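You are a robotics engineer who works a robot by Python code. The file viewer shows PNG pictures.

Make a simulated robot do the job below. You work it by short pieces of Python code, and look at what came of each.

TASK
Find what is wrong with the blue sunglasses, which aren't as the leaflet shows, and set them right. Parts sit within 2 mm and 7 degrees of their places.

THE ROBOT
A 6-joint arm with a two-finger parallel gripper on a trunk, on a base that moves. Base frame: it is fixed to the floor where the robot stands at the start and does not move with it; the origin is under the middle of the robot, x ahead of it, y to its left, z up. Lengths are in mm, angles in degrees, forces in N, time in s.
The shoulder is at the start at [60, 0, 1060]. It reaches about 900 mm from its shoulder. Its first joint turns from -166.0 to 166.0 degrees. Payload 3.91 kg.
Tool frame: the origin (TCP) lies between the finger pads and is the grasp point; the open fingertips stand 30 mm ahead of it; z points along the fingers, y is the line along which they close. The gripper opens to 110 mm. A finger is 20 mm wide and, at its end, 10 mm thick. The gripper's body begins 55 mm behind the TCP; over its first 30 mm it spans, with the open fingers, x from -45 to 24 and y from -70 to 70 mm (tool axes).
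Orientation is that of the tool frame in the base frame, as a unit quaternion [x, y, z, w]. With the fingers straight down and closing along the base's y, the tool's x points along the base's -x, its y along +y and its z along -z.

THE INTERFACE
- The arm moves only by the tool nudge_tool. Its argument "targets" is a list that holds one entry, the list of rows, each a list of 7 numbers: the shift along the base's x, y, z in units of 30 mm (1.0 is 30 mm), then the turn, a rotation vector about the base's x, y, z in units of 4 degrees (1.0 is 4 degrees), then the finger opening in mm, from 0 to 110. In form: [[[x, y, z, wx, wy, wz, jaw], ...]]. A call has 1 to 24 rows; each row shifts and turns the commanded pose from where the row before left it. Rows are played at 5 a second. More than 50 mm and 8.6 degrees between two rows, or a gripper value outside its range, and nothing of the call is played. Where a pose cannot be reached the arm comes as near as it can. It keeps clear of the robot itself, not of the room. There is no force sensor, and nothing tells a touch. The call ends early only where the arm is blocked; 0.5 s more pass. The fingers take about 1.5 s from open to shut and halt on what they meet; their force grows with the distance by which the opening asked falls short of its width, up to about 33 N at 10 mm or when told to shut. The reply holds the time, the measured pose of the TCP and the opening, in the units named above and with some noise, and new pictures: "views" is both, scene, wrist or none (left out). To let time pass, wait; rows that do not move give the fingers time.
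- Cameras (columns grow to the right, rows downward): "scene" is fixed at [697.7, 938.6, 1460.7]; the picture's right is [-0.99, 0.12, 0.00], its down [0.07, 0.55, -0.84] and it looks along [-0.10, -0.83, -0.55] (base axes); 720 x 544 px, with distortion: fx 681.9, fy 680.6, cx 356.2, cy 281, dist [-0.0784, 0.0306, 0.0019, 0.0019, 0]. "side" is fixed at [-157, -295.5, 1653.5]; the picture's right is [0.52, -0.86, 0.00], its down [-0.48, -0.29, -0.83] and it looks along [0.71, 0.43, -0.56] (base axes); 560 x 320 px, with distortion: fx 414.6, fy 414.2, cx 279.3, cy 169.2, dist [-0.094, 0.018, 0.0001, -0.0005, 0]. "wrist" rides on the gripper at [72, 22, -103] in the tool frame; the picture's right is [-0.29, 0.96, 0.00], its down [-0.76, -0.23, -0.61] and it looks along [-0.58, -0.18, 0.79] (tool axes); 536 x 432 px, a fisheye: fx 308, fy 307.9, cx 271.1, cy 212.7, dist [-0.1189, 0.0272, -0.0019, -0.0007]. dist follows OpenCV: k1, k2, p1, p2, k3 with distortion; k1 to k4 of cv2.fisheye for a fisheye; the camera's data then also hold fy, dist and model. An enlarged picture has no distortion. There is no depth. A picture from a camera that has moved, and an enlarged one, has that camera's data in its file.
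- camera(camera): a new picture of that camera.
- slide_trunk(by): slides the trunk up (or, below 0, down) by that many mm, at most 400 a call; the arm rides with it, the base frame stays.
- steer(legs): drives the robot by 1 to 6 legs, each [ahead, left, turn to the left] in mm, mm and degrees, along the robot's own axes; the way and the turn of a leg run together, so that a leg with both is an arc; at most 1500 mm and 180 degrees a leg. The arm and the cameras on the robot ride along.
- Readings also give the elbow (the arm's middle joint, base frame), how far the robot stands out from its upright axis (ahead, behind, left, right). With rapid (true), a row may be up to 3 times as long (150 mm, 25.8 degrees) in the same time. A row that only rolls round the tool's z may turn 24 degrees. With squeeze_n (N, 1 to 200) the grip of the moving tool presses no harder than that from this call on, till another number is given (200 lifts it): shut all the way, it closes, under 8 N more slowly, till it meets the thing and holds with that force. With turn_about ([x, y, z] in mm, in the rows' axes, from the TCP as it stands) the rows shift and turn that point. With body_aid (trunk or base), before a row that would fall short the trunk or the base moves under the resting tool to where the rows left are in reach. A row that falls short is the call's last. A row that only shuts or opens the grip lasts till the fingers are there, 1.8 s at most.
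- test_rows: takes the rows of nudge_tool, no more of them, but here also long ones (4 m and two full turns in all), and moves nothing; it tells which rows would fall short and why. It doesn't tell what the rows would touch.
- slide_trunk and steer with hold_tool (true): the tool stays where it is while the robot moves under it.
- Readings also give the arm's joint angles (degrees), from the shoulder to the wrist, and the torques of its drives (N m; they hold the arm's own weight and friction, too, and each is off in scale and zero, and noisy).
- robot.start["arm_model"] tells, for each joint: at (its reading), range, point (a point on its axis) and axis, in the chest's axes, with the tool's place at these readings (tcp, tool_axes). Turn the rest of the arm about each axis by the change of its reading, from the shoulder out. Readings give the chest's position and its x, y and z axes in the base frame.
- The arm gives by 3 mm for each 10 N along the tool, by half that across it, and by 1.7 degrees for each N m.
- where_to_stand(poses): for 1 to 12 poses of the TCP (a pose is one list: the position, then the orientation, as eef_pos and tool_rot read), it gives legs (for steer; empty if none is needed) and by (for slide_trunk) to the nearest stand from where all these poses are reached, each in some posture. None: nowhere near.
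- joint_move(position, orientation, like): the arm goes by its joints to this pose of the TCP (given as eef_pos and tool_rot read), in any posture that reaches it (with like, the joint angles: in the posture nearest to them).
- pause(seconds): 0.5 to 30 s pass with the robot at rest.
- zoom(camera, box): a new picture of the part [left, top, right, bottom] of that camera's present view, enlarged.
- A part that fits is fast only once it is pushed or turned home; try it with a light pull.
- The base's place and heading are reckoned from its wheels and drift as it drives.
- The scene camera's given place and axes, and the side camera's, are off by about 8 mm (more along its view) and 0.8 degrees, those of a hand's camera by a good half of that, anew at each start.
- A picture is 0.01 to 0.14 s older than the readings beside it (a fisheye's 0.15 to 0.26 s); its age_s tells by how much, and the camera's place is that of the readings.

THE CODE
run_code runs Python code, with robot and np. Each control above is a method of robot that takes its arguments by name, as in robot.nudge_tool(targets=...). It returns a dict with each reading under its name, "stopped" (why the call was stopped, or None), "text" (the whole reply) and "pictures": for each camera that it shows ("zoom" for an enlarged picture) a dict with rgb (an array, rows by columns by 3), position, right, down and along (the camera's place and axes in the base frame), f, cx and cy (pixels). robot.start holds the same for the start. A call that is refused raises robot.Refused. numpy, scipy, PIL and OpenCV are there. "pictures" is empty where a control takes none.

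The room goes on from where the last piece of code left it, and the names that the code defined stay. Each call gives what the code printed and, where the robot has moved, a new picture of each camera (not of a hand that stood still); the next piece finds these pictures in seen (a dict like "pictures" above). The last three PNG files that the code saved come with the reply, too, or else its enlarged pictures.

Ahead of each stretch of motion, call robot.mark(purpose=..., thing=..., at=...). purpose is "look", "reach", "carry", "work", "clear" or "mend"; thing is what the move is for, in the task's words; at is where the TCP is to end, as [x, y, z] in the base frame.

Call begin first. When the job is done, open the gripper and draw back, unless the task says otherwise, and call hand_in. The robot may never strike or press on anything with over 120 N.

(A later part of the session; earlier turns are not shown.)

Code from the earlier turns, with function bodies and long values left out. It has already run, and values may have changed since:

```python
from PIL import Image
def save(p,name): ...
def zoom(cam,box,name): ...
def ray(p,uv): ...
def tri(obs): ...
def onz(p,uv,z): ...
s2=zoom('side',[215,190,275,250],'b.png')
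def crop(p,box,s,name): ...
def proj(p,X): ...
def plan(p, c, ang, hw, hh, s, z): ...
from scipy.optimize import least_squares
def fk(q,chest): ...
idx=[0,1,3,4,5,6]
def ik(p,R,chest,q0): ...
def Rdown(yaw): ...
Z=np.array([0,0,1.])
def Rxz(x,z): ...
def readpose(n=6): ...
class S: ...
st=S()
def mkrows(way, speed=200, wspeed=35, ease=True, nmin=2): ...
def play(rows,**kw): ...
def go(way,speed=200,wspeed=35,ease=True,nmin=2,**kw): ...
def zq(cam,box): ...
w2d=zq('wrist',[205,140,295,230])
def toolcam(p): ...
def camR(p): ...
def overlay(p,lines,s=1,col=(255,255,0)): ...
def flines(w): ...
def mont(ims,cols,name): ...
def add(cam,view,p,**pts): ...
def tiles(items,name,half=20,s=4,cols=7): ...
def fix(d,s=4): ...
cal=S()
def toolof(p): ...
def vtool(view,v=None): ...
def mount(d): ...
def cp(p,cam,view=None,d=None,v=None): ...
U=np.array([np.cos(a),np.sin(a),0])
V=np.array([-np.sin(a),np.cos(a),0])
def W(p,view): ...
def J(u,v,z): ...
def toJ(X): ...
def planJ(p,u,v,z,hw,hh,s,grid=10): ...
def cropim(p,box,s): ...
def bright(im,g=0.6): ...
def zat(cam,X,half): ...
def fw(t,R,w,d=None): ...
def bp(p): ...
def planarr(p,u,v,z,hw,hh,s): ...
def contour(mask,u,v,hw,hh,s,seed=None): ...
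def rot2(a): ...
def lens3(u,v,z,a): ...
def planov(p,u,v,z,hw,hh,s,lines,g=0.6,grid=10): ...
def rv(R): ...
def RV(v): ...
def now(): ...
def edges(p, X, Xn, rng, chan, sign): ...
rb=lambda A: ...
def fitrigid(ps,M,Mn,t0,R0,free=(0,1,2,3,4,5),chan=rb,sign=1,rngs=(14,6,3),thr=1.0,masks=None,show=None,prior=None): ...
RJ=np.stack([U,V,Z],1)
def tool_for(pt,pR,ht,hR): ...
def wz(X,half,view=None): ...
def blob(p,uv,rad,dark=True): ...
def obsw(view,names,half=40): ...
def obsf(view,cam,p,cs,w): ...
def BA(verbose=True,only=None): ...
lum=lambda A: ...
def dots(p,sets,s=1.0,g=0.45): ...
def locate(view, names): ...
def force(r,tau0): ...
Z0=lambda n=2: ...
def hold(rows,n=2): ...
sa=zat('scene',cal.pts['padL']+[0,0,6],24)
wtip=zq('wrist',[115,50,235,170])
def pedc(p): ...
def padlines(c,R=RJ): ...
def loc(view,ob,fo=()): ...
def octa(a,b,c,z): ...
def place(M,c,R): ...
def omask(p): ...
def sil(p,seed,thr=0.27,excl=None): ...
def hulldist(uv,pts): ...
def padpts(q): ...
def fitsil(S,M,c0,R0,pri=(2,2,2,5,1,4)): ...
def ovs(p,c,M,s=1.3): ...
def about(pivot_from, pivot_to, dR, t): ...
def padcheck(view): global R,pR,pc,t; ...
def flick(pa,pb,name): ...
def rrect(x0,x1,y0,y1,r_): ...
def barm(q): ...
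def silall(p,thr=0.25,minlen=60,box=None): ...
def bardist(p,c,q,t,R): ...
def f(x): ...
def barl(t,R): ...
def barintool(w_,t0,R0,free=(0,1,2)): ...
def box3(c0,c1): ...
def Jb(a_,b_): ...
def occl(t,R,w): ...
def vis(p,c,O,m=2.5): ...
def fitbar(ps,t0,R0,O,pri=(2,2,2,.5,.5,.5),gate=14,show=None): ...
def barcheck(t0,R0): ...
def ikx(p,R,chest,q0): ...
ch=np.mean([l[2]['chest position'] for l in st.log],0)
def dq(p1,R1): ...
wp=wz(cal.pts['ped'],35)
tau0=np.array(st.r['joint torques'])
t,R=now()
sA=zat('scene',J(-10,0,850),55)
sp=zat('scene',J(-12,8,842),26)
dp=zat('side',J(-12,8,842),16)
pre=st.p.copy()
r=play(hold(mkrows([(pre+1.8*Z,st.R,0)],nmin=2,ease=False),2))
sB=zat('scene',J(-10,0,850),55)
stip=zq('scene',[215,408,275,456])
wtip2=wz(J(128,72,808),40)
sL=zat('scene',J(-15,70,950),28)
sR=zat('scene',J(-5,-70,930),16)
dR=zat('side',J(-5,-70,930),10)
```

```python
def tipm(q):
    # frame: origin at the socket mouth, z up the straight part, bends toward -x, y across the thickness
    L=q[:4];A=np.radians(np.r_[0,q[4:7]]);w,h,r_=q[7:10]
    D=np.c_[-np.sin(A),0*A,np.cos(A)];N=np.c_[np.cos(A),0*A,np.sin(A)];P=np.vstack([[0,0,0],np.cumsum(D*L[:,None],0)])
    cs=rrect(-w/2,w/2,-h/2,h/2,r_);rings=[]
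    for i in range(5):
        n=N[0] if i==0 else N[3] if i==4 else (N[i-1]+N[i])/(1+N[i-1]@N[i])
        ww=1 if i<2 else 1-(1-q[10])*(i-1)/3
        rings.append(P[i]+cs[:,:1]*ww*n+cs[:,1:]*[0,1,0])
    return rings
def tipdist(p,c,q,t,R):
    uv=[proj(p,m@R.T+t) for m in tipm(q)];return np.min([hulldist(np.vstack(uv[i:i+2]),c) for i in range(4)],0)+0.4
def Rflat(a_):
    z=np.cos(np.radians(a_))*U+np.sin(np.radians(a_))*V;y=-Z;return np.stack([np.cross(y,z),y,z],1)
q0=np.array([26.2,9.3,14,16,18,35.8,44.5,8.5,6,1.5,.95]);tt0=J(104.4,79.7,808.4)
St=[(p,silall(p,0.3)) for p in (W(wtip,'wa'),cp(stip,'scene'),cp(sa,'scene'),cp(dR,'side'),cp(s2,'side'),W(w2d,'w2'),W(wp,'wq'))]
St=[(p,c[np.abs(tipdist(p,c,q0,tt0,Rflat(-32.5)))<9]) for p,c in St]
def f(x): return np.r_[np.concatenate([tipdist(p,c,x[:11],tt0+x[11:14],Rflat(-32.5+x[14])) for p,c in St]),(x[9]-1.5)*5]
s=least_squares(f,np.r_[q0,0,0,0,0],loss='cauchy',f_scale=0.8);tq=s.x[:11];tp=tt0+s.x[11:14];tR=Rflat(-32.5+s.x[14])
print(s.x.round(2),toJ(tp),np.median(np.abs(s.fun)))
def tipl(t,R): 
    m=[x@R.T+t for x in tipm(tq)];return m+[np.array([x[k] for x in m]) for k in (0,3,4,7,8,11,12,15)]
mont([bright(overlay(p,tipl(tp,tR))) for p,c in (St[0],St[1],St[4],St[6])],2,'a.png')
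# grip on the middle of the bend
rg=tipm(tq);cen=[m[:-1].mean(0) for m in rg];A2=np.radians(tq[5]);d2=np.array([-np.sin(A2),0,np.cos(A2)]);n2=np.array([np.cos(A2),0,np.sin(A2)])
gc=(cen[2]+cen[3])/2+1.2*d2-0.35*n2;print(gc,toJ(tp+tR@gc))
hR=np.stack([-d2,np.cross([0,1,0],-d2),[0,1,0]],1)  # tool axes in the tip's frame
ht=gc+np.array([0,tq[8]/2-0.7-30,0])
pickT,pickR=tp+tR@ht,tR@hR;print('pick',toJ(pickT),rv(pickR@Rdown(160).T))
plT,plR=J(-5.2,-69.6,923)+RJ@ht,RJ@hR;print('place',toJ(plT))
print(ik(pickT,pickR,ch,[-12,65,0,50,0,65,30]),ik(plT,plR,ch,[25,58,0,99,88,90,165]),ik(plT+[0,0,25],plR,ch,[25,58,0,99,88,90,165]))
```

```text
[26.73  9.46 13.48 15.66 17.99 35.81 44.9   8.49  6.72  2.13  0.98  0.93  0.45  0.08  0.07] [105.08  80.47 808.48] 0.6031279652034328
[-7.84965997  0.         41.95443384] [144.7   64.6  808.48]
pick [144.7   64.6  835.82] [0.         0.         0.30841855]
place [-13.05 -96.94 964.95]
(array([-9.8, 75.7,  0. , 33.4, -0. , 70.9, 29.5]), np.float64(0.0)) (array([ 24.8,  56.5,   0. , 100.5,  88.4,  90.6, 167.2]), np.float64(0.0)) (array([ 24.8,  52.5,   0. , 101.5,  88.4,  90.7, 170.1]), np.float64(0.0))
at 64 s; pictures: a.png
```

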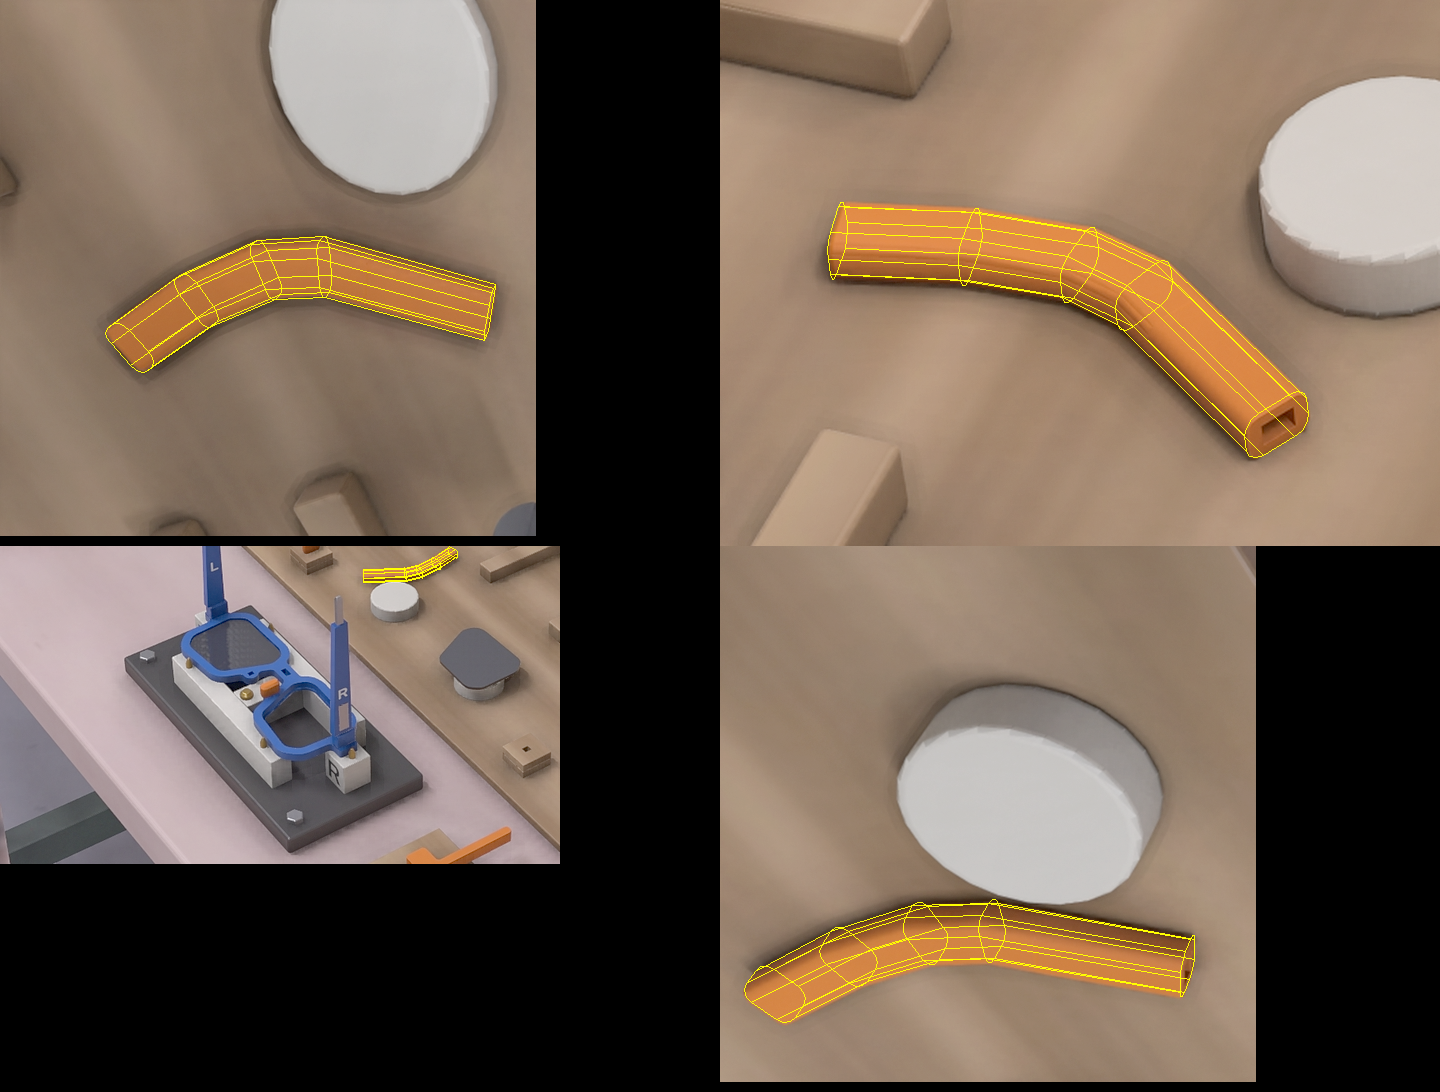

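```python
robot.mark(purpose='clear',thing='left nose pad of the blue sunglasses',at=list(map(float,J(-18,17,885))))
r=play(mkrows([(pre-0.8*Z,st.R,0)],nmin=2,ease=False)+[[0,0,0,0,0,0,0],[0,0,0,0,0,0,17]])
robot.mark(purpose='reach',thing='right temple tip of the blue sunglasses',at=list(map(float,pickT)))
Rk=RV([0,-0.1,0.2])@pickR
rows=mkrows([(st.p+10*Z,st.R,17)],speed=30,ease=False);p_=st.p.copy();st.p=p_+10*Z
rows+=mkrows([(J(0,12,900),Rdown(247),17),(J(65,12,925),Rdown(232),18),(J(125,40,925),Rdown(190),18),(J(144,62,890),Rk,18),(J(144.2,64.6,850),Rk,18)],speed=140,wspeed=36);st.p=p_
print(len(rows),np.abs(np.array(rows)[:,3:6]).max()*4,robot.test_rows(targets=[rows])['text'])
# clearance of the hand to the temples along the way
def handpts(w):
    g=lambda a_,b_,n=(4,7,4):np.array(np.meshgrid(*[np.linspace(a_[i],b_[i],n[i]) for i in range(3)])).reshape(3,-1).T
    return np.vstack([g((-10,-w/2-14,-55),(10,w/2+14,30),(3,3,12)),g((-24,-60,-105),(24,60,-55),(6,16,6)),g((-45,-22,-110),(-24,22,-55),(3,6,6)),g((58,4,-132),(104,46,-94),(6,6,6)),g((-42,-42,-165),(42,42,-105),(8,8,5)),g((-52,-52,-255),(52,52,-165),(8,8,6))])
def boxd(X,a_,b_):
    d=X-cal.pts['holeB']*[1,1,0];Q=np.c_[d@U,d@V,X[:,2]];return np.linalg.norm(np.maximum(0,np.maximum(np.array(a_)-Q,Q-np.array(b_))),axis=1).min()
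OB={'Ltemple':((-12,66.5,836),(1,73.5,960)),'Ltip':((-37,66.5,950),(1,73.5,987)),'Rtemple':((-12,-73,836),(1,-66.5,941)),'leaflet':((240,-900,800),(400,500,1150)),'bench':((-110,-900,700),(400,500,818))}
def clear(rows,extra=None):
    p=st.p.copy();R_=st.R.copy();out={k:[] for k in OB}
    for q in rows:
        for k in range(3):
            p=p+10*np.array(q[:3]);R_=RV(4/3*np.array(q[3:6]))@R_;H_=handpts(q[6]);H_=H_ if extra is None else np.vstack([H_,extra]);X=H_@R_.T+p
            for n,(a_,b_) in OB.items(): out[n].append(boxd(X,a_,b_))
    for n,v in out.items(): print(n,np.array(v).reshape(-1,3).min(1).round(0).astype(int))
clear(rows)
```

```text
t 65.3 cmd [611.79 316.51 867.9 ] meas [612.9 316.  867.5] err [ 1.11 -0.51 -0.4 ] rot err [ 0.02  0.33 -0.09] grip 17.1 stopped None
  q [-14.8, 49.3, 0.0, 82.3, 2.8, 47.0, -54.4] tau [-0.51, -18.42, -0.52, -4.81, 0.02, 0.0, -0.04]
19 7.162763638498289 every row is in reach
Ltemple [ 6  6  6  8 10 22 26 34 43 47 52 62 69 59 51 47 41 38 38]
Ltip [ 7  7  7  8 10 19 19 27 38 43 48 58 49 36 32 32 36 38 38]
Rtemple [ 22  26  31  41  56  63  75  78  79  83  88  93  99 107 116 126 134 135 134]
leaflet [200 200 195 182 154 123 103  87  73  61  52  46  40  37  36  37  39  41  41]
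bench [21 26 32 41 55 68 76 77 77 77 77 77 76 71 62 50 33 12  2]
at 65 s; pictures: scene, wrist, side
```

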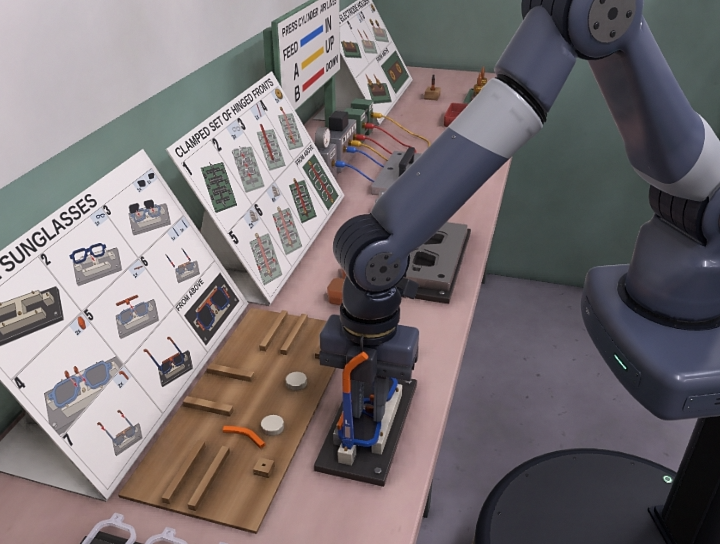

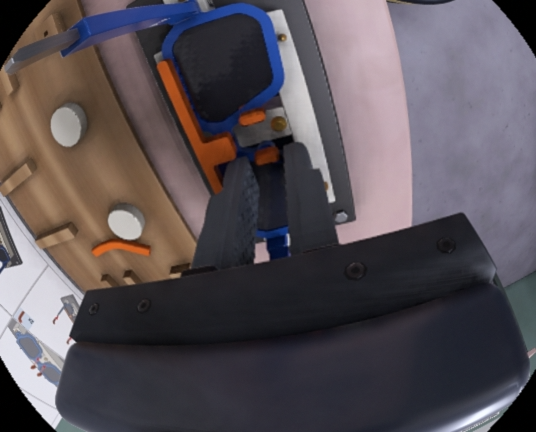

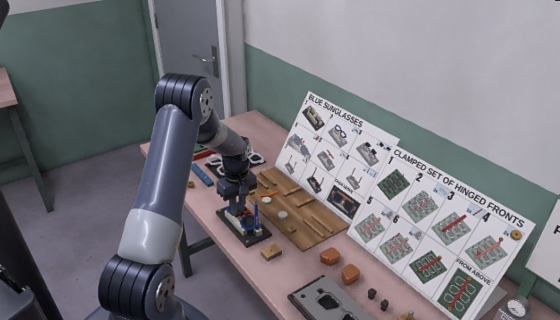

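```python
print('leaflet foot',toJ(onz(cp(seen['scene'],'scene'),(248,306),800)))
r=play(hold(rows,2));now()
wr=zq('wrist',[215,70,345,200]);sr=zat('scene',J(135,68,815),32);dr=zat('side',J(135,68,815),22)
t,R=toolof(wr)
mont([bright(overlay(W(wr,None),tipl(tp,tR)[:5])),bright(overlay(cp(sr,'scene'),fw(t,R,18))),bright(overlay(cp(dr,'side'),fw(t,R,18)))],2,'a.png')
```

```text
leaflet foot [ 253.46 -210.06  800.  ]
t 69.7 cmd [780.65 295.21 850.  ] meas [781.1 294.7 851.2] err [ 0.45 -0.51  1.2 ] rot err [-0.09  0.23  0.04] grip 17.1 stopped None
  q [-9.8, 74.0, 0.0, 33.9, 0.0, 72.1, 29.1] tau [-0.26, -24.52, -0.46, -6.26, 0.03, 0.04, -0.05]
cam-read [781.62 293.36 851.48] J [145.81  63.28 851.48] read J [144.81  64.31 851.2 ] cmd J [144.2  64.6 850. ] rot err [-0.02  0.13  0.06]
at 70 s; pictures: scene, wrist, side, a.png
```

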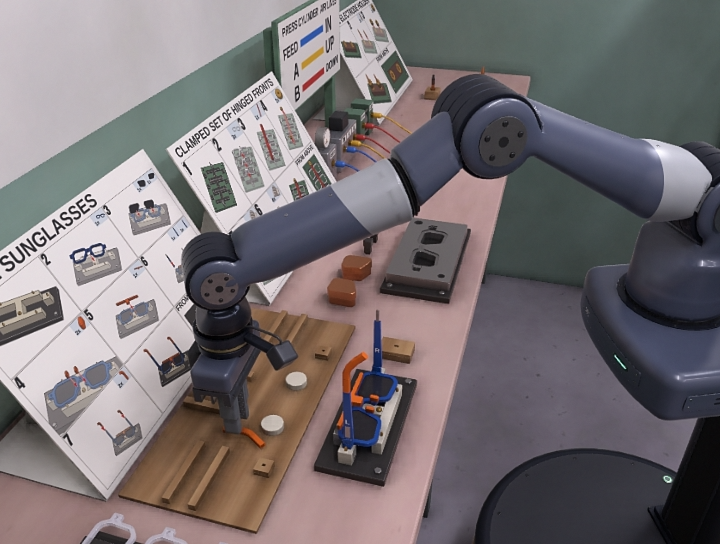

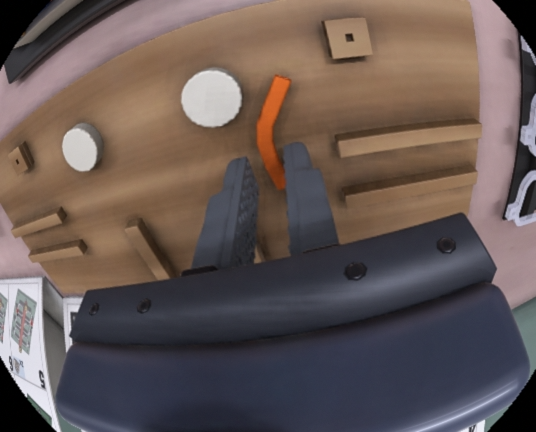

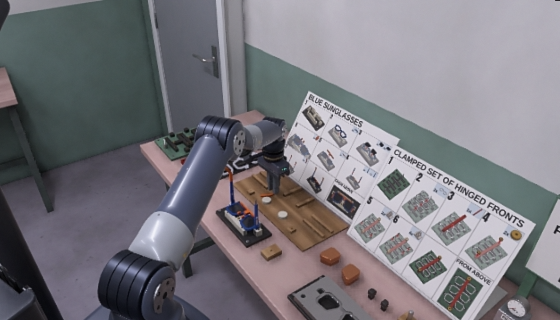

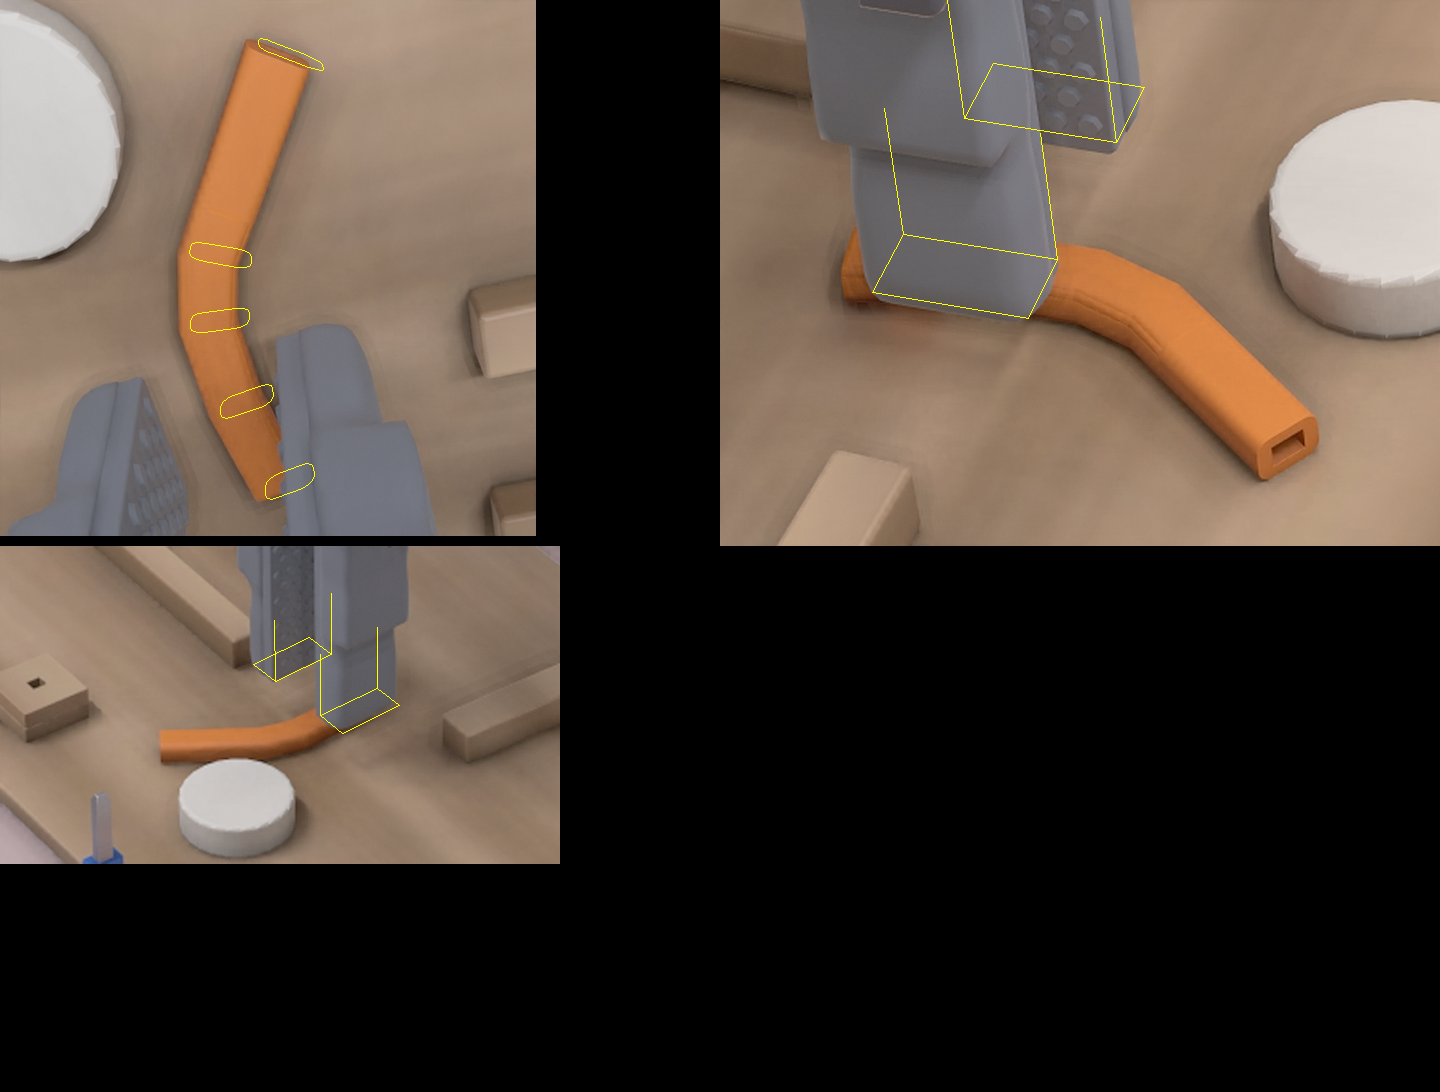

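```python
cal.pts['bhL']=J(88.5,114.7,814.9)
wp=wz(cal.pts['ped'],42);wb_=wz(cal.pts['bhL'],25);uv=proj(W(wb_,None),cal.pts['bhL'])[0];uv=blob(wb_,uv+[-15,0],75)
tiles([(bp(wb_),uv,'bhL')],'b.png',half=80,s=2,cols=1)
t,R=loc('wr',[(wp,'ped',pedc(W(wp,None))),(wb_,'bhL',uv)],[('scene',sr,1,-1,17.5,(393,153)),('side',dr,1,1,17.5,(270,131))])
def fittip(ps,t0,R0,O=(),pri=(2,2,2,1,1,1),gate=14,show=None,thr=0.3):
    Sx=[(p,vis(p,silall(p,thr,minlen=25),O)) for p in ps];Sx=[(p,c[np.abs(tipdist(p,c,tq,t0,R0))<gate]) for p,c in Sx]
    un=lambda x:(t0+x[:3],RV(x[3:])@R0);x=np.zeros(6)
    for fs in (4,0.8): s=least_squares(lambda x:np.r_[np.concatenate([tipdist(p,c,tq,*un(x)) for p,c in Sx if len(c)]),x/np.array(pri)],x,loss='cauchy',f_scale=fs);x=s.x
    t_,R_=un(x);print('tip mouth',toJ(t_),'att u,v,z',(RJ.T@rv(R_@RJ.T)).round(2),'dx',x.round(2),'med',np.median(np.abs(s.fun)).round(2),[len(c) for p,c in Sx])
    if show: mont([ovs(p,c,tipl(t_,R_)[:5],1.2) for p,c in Sx],2,show)
    return t_,R_
tp2,tR2=fittip([W(wr,'wr'),cp(sr,'scene'),cp(dr,'side')],tp,tR,occl(t,R,17.5)[5:],pri=(1,1,1,.02,.02,1),show='a.png')
pickT,pickR=tp2+tR2@ht,tR2@hR;print(toJ(pickT),(pickT-t)@RJ,rv(pickR@R.T))
```

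```text
fit n 88 med 0.45 dx [-1.15 -0.42  2.65  0.    0.    0.  ]
wr res [ 1.2 -0.3 -0.7  0.4 -1.7  0.6  2.5  2. ] v [ 0.87  0.93 -0.68 -0.02 -0.07 -0.05] tool J [146.25  64.47 850.8 ] cmd J [144.2  64.6 850. ] rot err [-0.04  0.06  0.  ] att [ -0.    -0.06 -86.39]
tip mouth [105.3   80.15 807.97] att u,v,z [-50.62  92.55 -92.54] dx [ 0.08 -0.38 -0.51  0.01 -0.   -0.21] med 0.69 [292, 206, 117]
[144.87  64.13 835.31] [ -1.38661086  -0.34170434 -15.48946032] [ 0.04398855  0.03752699 -0.41819956]
at 70 s; pictures: b.png, a.png
```

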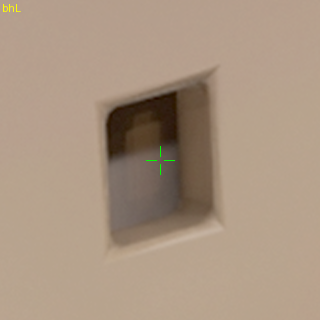

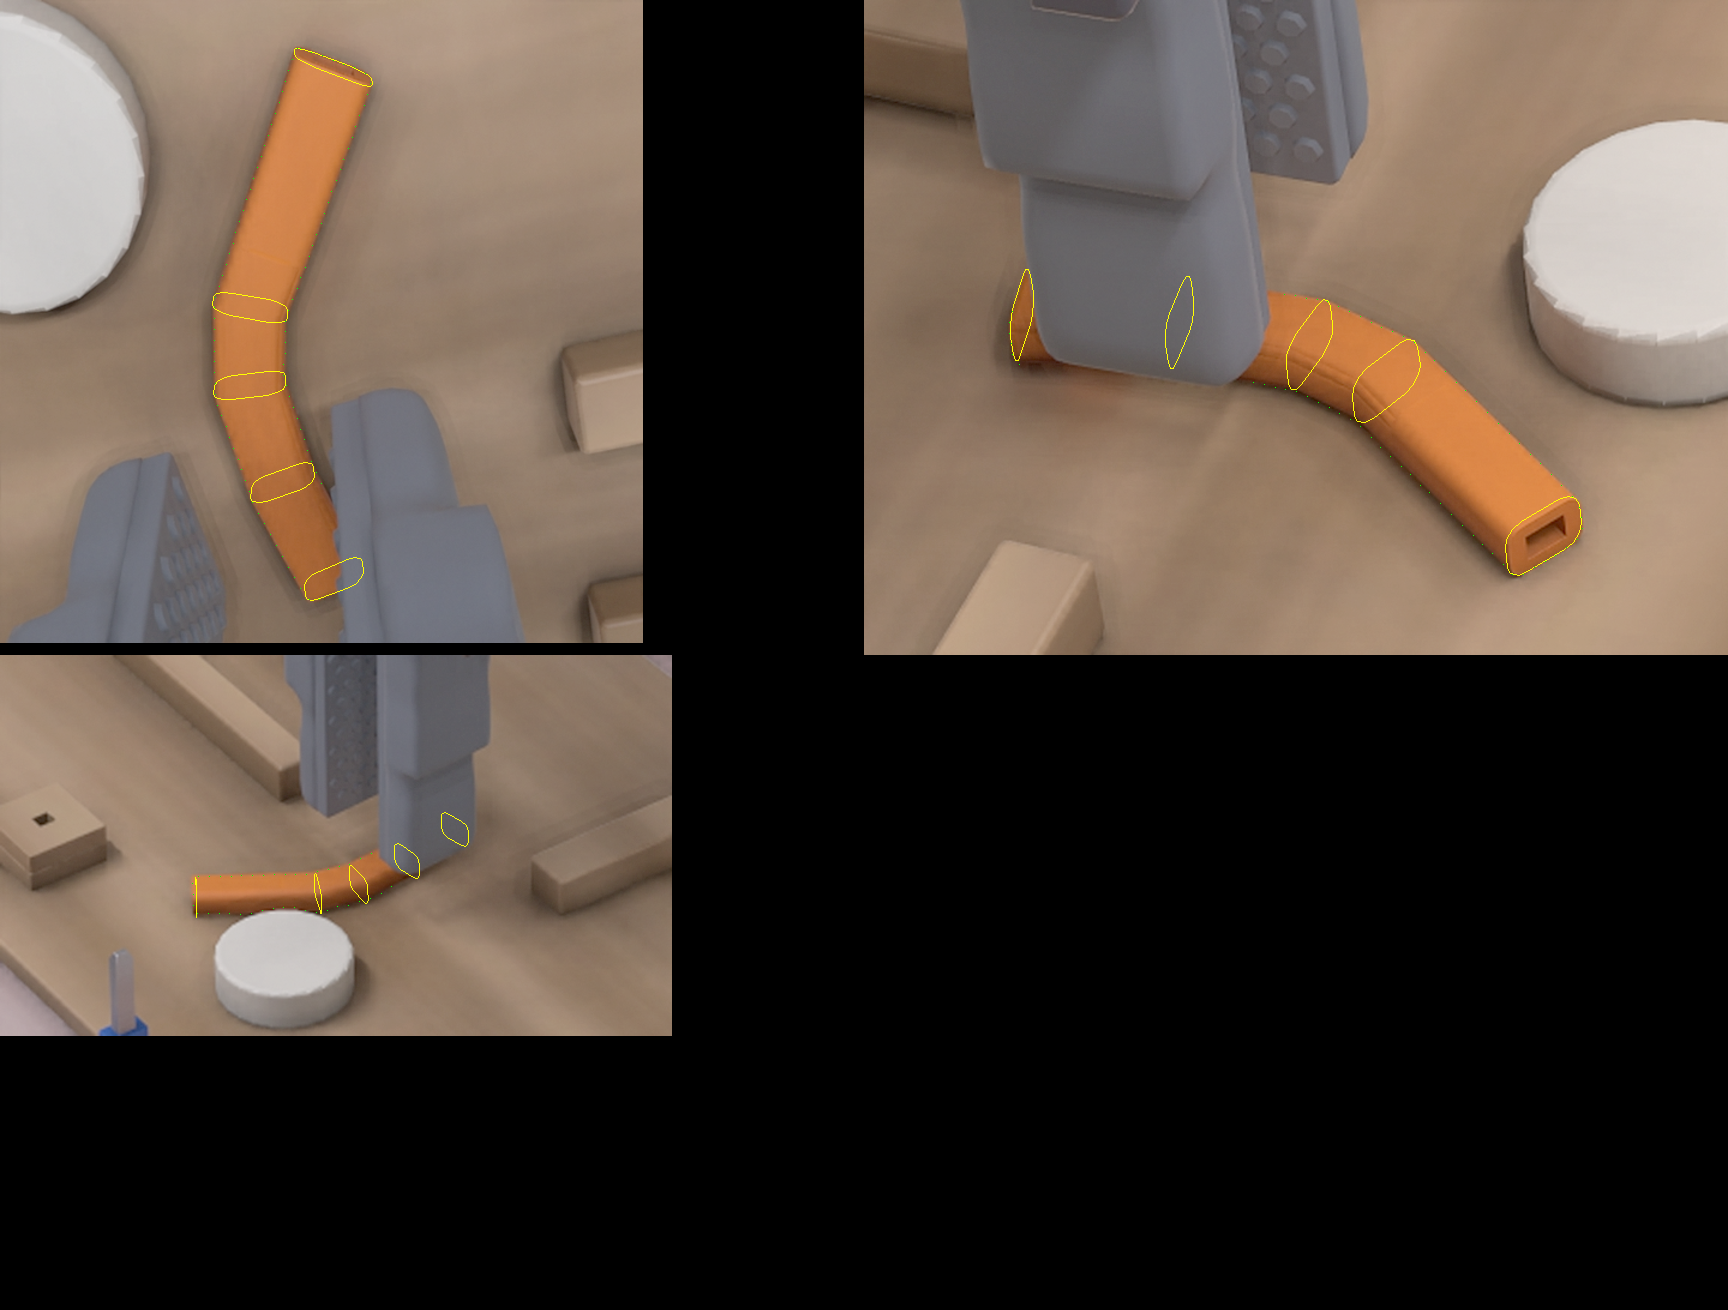

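```python
tau0=np.array(st.r['joint torques'])
r=play(hold(mkrows([(st.p-1.3*U-0.2*V-15.2*Z,RV([0,0,-0.35])@st.R,15)],speed=30,nmin=4),2));print(force(r,tau0));now()
def loctray(view,w):
    wp=wz(cal.pts['ped'],42);wb_=wz(cal.pts['bhL'],25);uv=proj(W(wb_,None),cal.pts['bhL'])[0];uv=blob(wb_,uv,80)
    return loc(view,[(wp,'ped',pedc(W(wp,None))),(wb_,'bhL',uv)])
t,R=loctray('ws',15)
ws=zq('wrist',[215,70,345,200]);ss=zat('scene',J(135,68,812),32);ds=zat('side',J(135,68,812),22)
print('goal - now',((pickT-t)@RJ).round(2),rv(pickR@R.T).round(2))
mont([bright(overlay(W(ws,'ws'),tipl(tp2,tR2)[:5])),bright(overlay(cp(ss,'scene'),fw(t,R,15))),bright(overlay(cp(ds,'side'),fw(t,R,15)))],2,'a.png')
```

```text
t 71.2 cmd [779.38 295.53 834.8 ] meas [779.7 294.  836.9] err [ 0.32 -1.53  2.1 ] rot err [-0.21  0.25  0.03] grip 15.8 stopped None
  q [-9.9, 75.1, 0.0, 34.3, -0.1, 70.7, 29.6] tau [-0.65, -24.57, -0.4, -6.44, -0.03, 0.09, 0.0]
[ 0.1 -0.6 -0.1]
cam-read [779.   294.84 837.75] J [142.82  63.62 837.75] read J [143.8   63.12 836.9 ] cmd J [142.9  64.4 834.8] rot err [-0.15  0.27  0.05]
fit n 87 med 0.56 dx [-1.6   1.21  3.66  0.    0.    0.  ]
ws res [ 0.6 -0.2 -0.4  0.2] v [ 1.35 -0.59 -1.89 -0.03 -0.05 -0.01] tool J [144.3   63.6  835.86] cmd J [142.9  64.4 834.8] rot err [-0.19  0.21  0.04] att [ -0.24  -0.05 -86.7 ]
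goal - now [ 0.57  0.53 -0.55] [ 0.19 -0.12 -0.1 ]
at 71 s; pictures: scene, wrist, side, a.png
```

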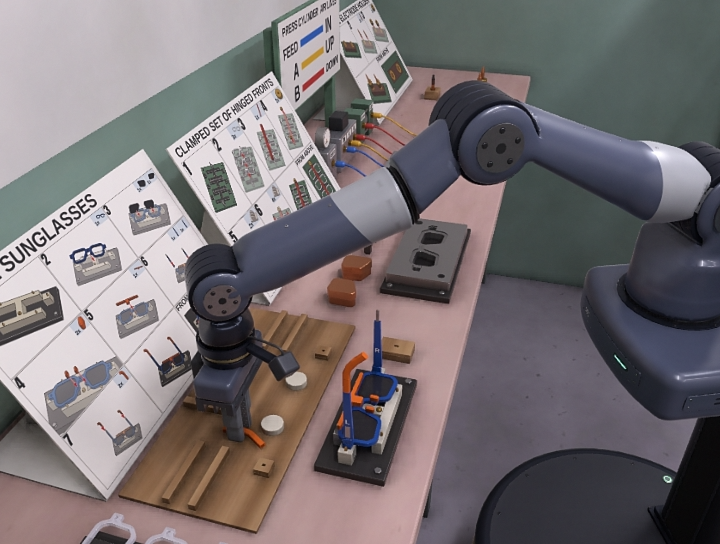

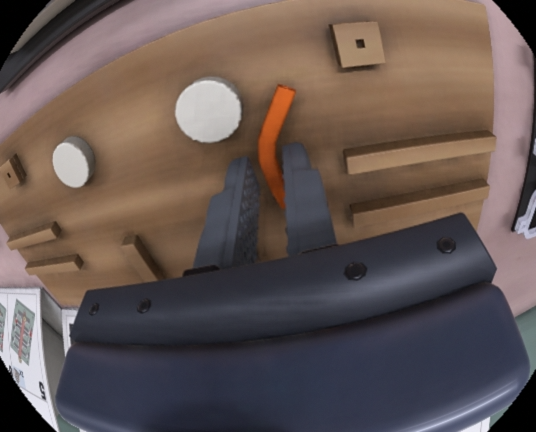

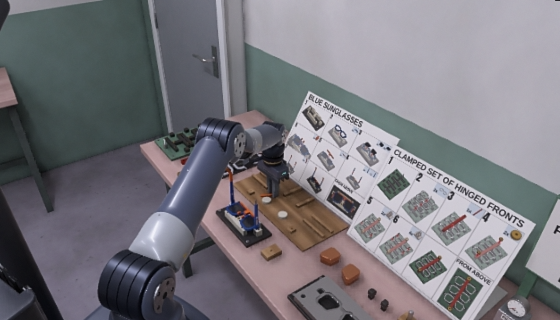

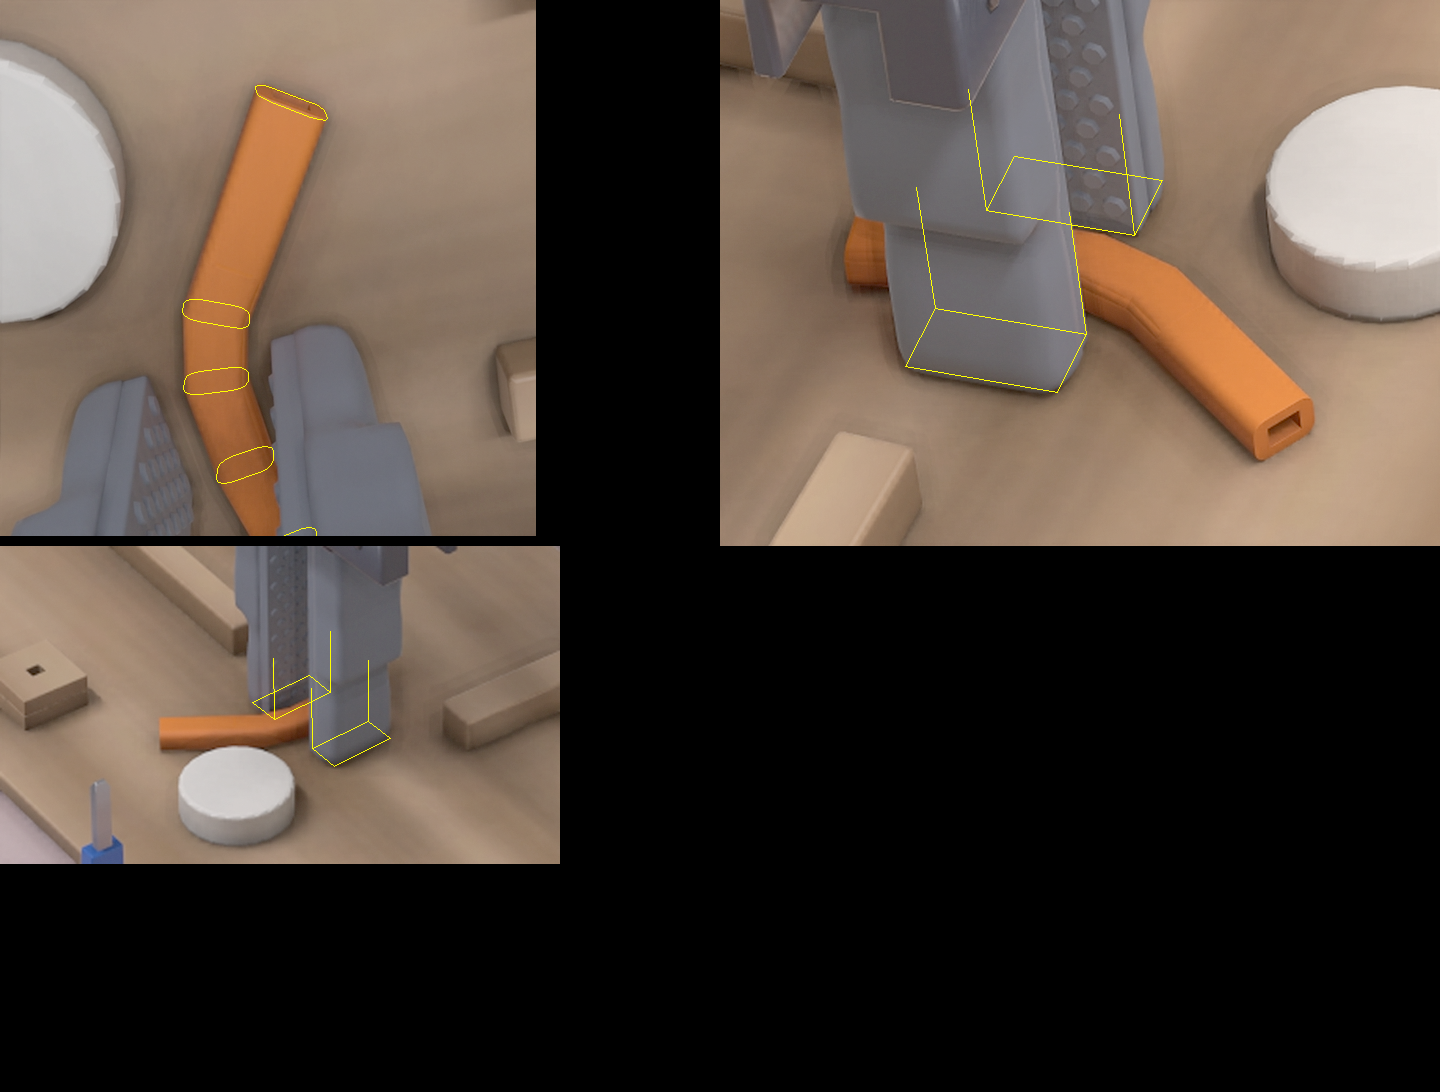

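```python
rows=mkrows([(st.p+0.4*U+0.4*V-0.7*Z,st.R,12)],nmin=1,ease=False)
r=play(hold(rows,1)+[[0,0,0,0,0,0,0],[0,0,0,0,0,0,0]],squeeze_n=30);print(force(r,tau0))
t,R=loctray('wt',9)
wt=zq('wrist',[215,70,345,200]);ss=zat('scene',J(135,68,812),32);ds=zat('side',J(135,68,812),22)
tp3,tR3=fittip([W(wt,'wt'),cp(ss,'scene'),cp(ds,'side')],tp2,tR2,occl(t,R,r['grip_width'])[5:],pri=(1,1,1,1,1,2),show='a.png')
it,iR=R.T@(tp3-t),R.T@tR3;print('mouth in tool',it.round(2),'planned',(-hR.T@ht).round(2),rv(iR@hR).round(2))
```

```text
t 72.4 cmd [779.9  295.74 834.1 ] meas [780.8 295.3 835.4] err [ 0.9  -0.44  1.3 ] rot err [-0.04 -0.13  0.03] grip 8.7 stopped None
  q [-10.0, 75.0, 0.0, 34.6, -0.2, 70.0, 29.7] tau [0.15, -21.98, -0.44, -5.71, -0.25, 0.32, 0.0]
[-1.1  0.1  3.9]
fit n 86 med 0.44 dx [-0.87  0.94  1.99  0.    0.    0.  ]
wt res [ 0.1 -0.1 -0.1  0.1] v [ 0.67 -0.35 -0.43 -0.01 -0.02 -0.02] tool J [144.65  64.85 835.55] cmd J [143.3  64.8 834.1] rot err [-0.13 -0.19  0.05] att [  0.11  -0.33 -86.69]
tip mouth [105.41  80.77 808.21] att u,v,z [-49.73  92.47 -92.63] dx [ 0.34  0.53  0.24 -0.03 -0.66 -0.28] med 0.64 [189, 169, 87]
mouth in tool [38.41 18.16 27.13] planned [38.62 18.18 27.34] [-0.23 -0.31  0.4 ]
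at 72 s; pictures: scene, wrist, side, a.png
```

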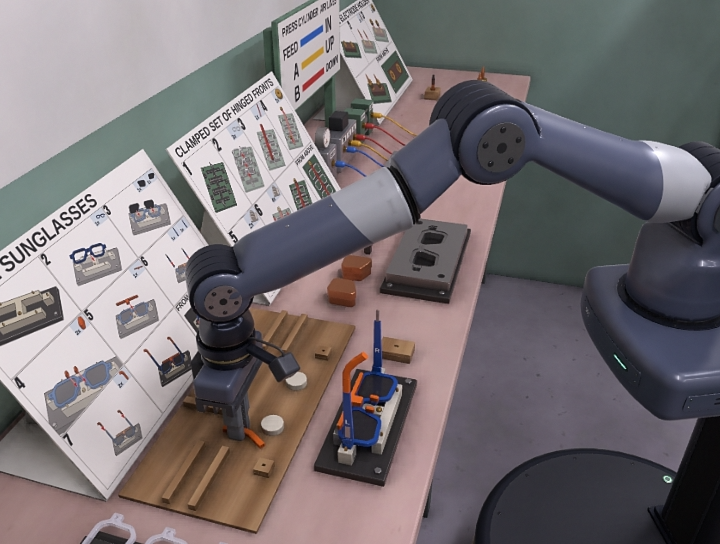

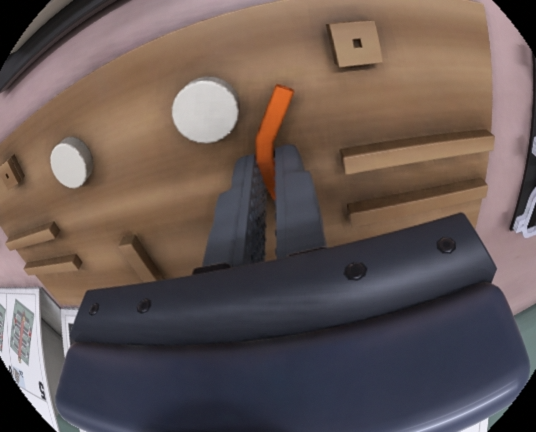

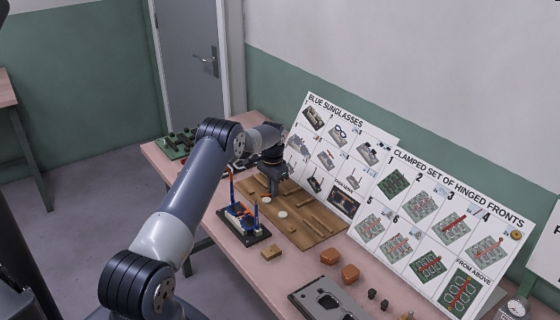

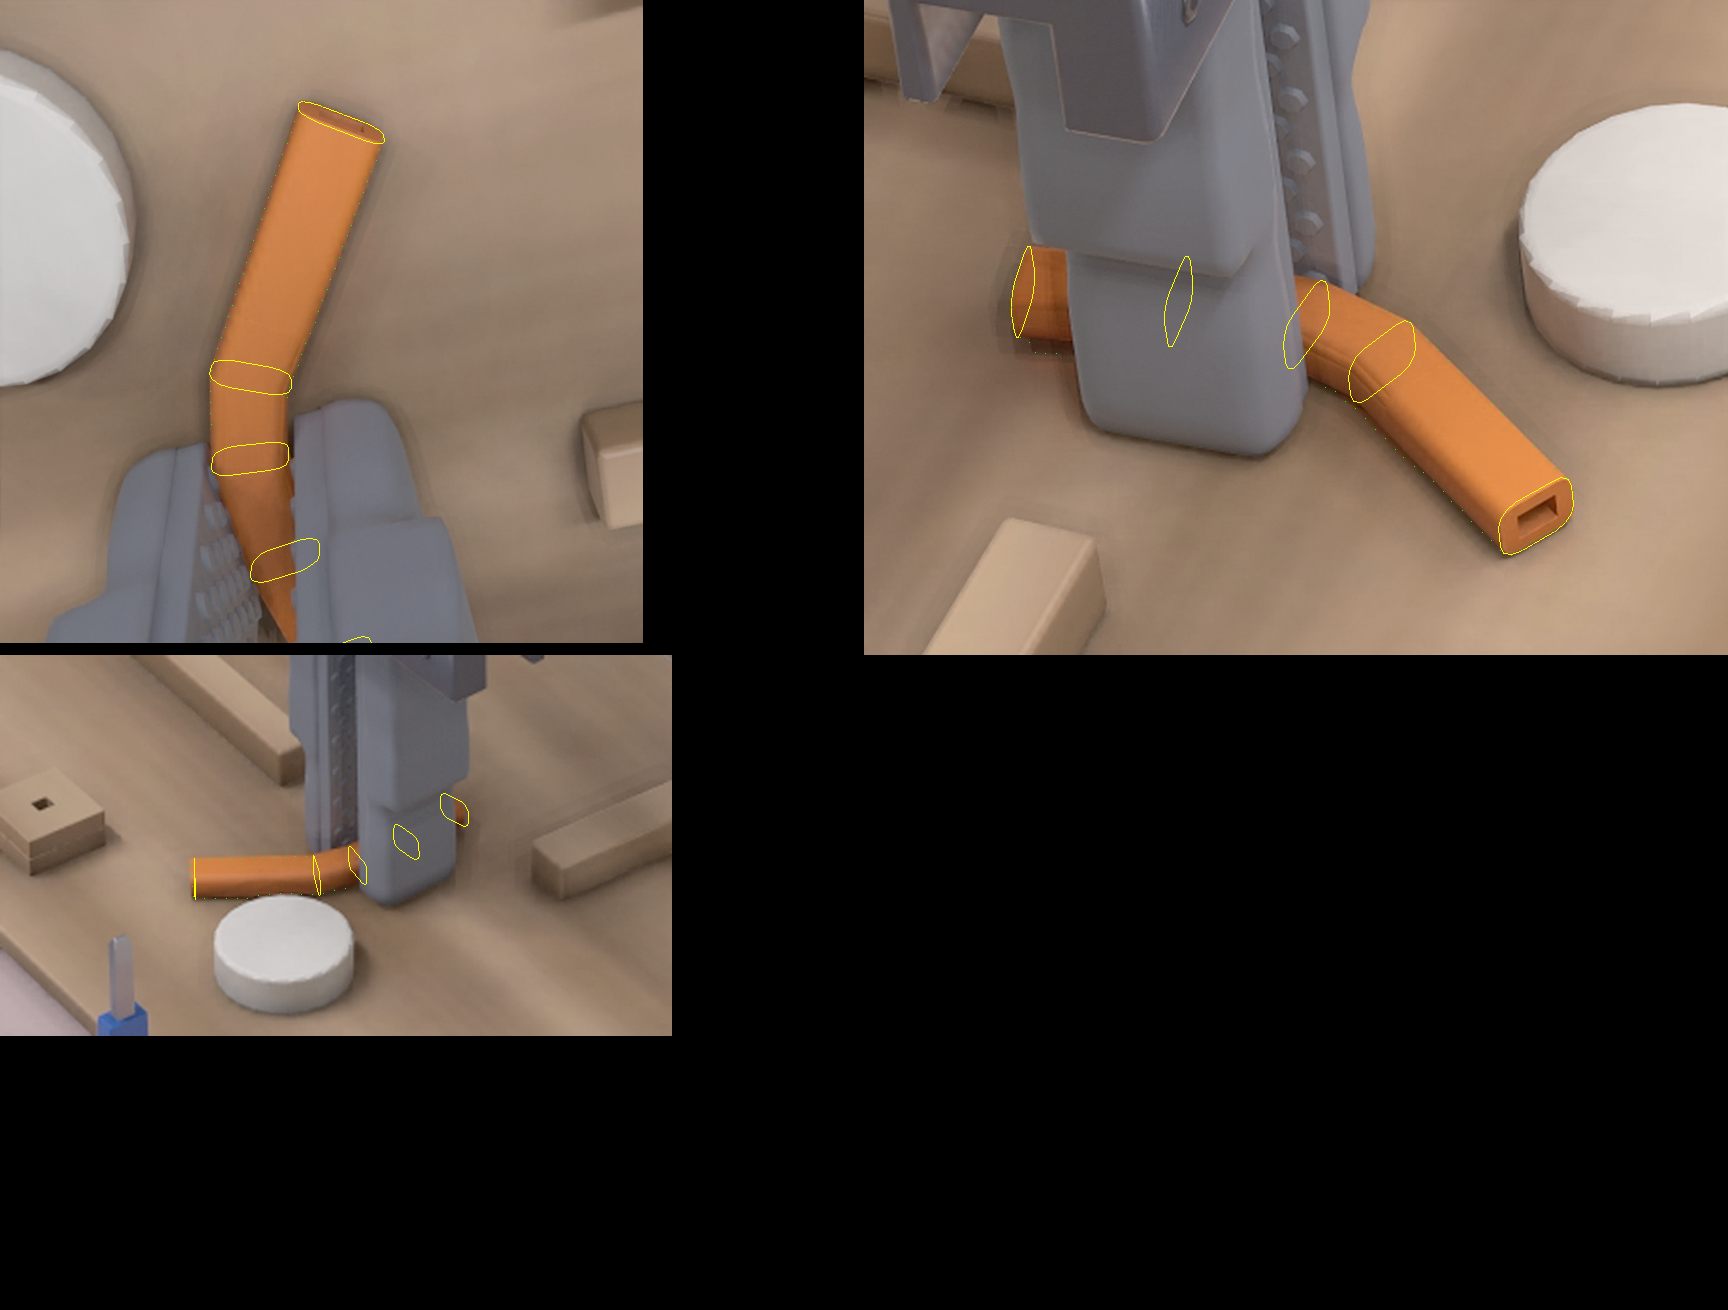

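```python
sR=zat('scene',J(-5,-70,928),14);dR=zat('side',J(-5,-70,928),10)
def corel(c,z0=923):
    L=[]
    for z,a_,b_ in [(c[2],1.3,.45),(c[2]-1.5,2,1),(z0,2,1),(z0,4,2.5)]: L.append(np.array([J(c[0]+x*a_,c[1]+y*b_,z) for x,y in[(1,1),(1,-1),(-1,-1),(-1,1),(1,1)]]))
    return L
cj=toJ(cal.pts['core']);print(cj)
mont([bright(overlay(cp(sR,'scene'),corel(cj),1.3),0.8),bright(overlay(cp(dR,'side'),corel(cj),2),0.8)],2,'a.png')
ch2=np.array(st.r['chest position'])+[0,0,80]
gT,gR=tool_for(J(cj[0],cj[1],cj[2]+9),RJ,it,iR);print(toJ(gT))
qa=ikx(st.p+80*Z,st.R,ch2,st.r['joint angles']);qb=ikx(gT,gR,ch2,[25,58,0,99,88,90,160]);print(qa.round(1),qb.round(1))
for s_ in np.linspace(0,1,7):
    q=np.zeros(7);q[idx]=qa+(qb-qa)*s_;p_,R_,pts=fk(q,ch2);print(toJ(p_),'z',(R_[:,2]@RJ).round(2),'x',(R_[:,0]@RJ).round(2),'elbow',toJ(pts[3]),'wrist',toJ(pts[5]))
```

```text
[ -5.12 -69.39 939.36]
[-13.34 -96.38 990.14]
[-9.9 75.5 34.3 -0.1 70.1 29.8] [ 24.8  65.2  97.6  88.6  90.2 160.9]
[143.3  64.8 914.1] z [ 0.  0. -1.] x [-1.   -0.06 -0.  ] elbow [-113.57 -102.09 1261.07] wrist [ 143.02   64.72 1119.1 ]
[ 91.59  20.81 889.23] z [-0.28  0.13 -0.95] x [-0.82  0.48  0.31] elbow [ -99.44 -133.93 1271.29] wrist [ 150.01   -5.47 1083.97]
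[ 42.32  -9.3  886.97] z [-0.49  0.32 -0.81] x [-0.29  0.82  0.5 ] elbow [ -89.03 -166.81 1281.4 ] wrist [ 142.18  -75.86 1053.17]
[  4.65 -29.06 902.66] z [-0.56  0.56 -0.61] x [0.36 0.83 0.42] elbow [ -82.41 -200.26 1291.38] wrist [ 120.16 -143.32 1027.67]
[-16.28 -45.16 929.72] z [-0.5   0.78 -0.38] x [0.82 0.56 0.08] elbow [ -79.59 -233.82 1301.23] wrist [  85.28 -204.95 1008.3 ]
[-20.55 -65.38 960.99] z [-0.29  0.94 -0.17] x [ 0.89  0.21 -0.4 ] elbow [ -80.51 -267.06 1310.93] wrist [  39.52 -258.27  995.75]
[-13.34 -96.38 990.14] z [ 0.01  1.   -0.  ] x [ 0.59 -0.01 -0.81] elbow [ -85.08 -299.53 1320.49] wrist [ -14.64 -301.37  990.55]
at 72 s; pictures: none, as the robot has not moved
```

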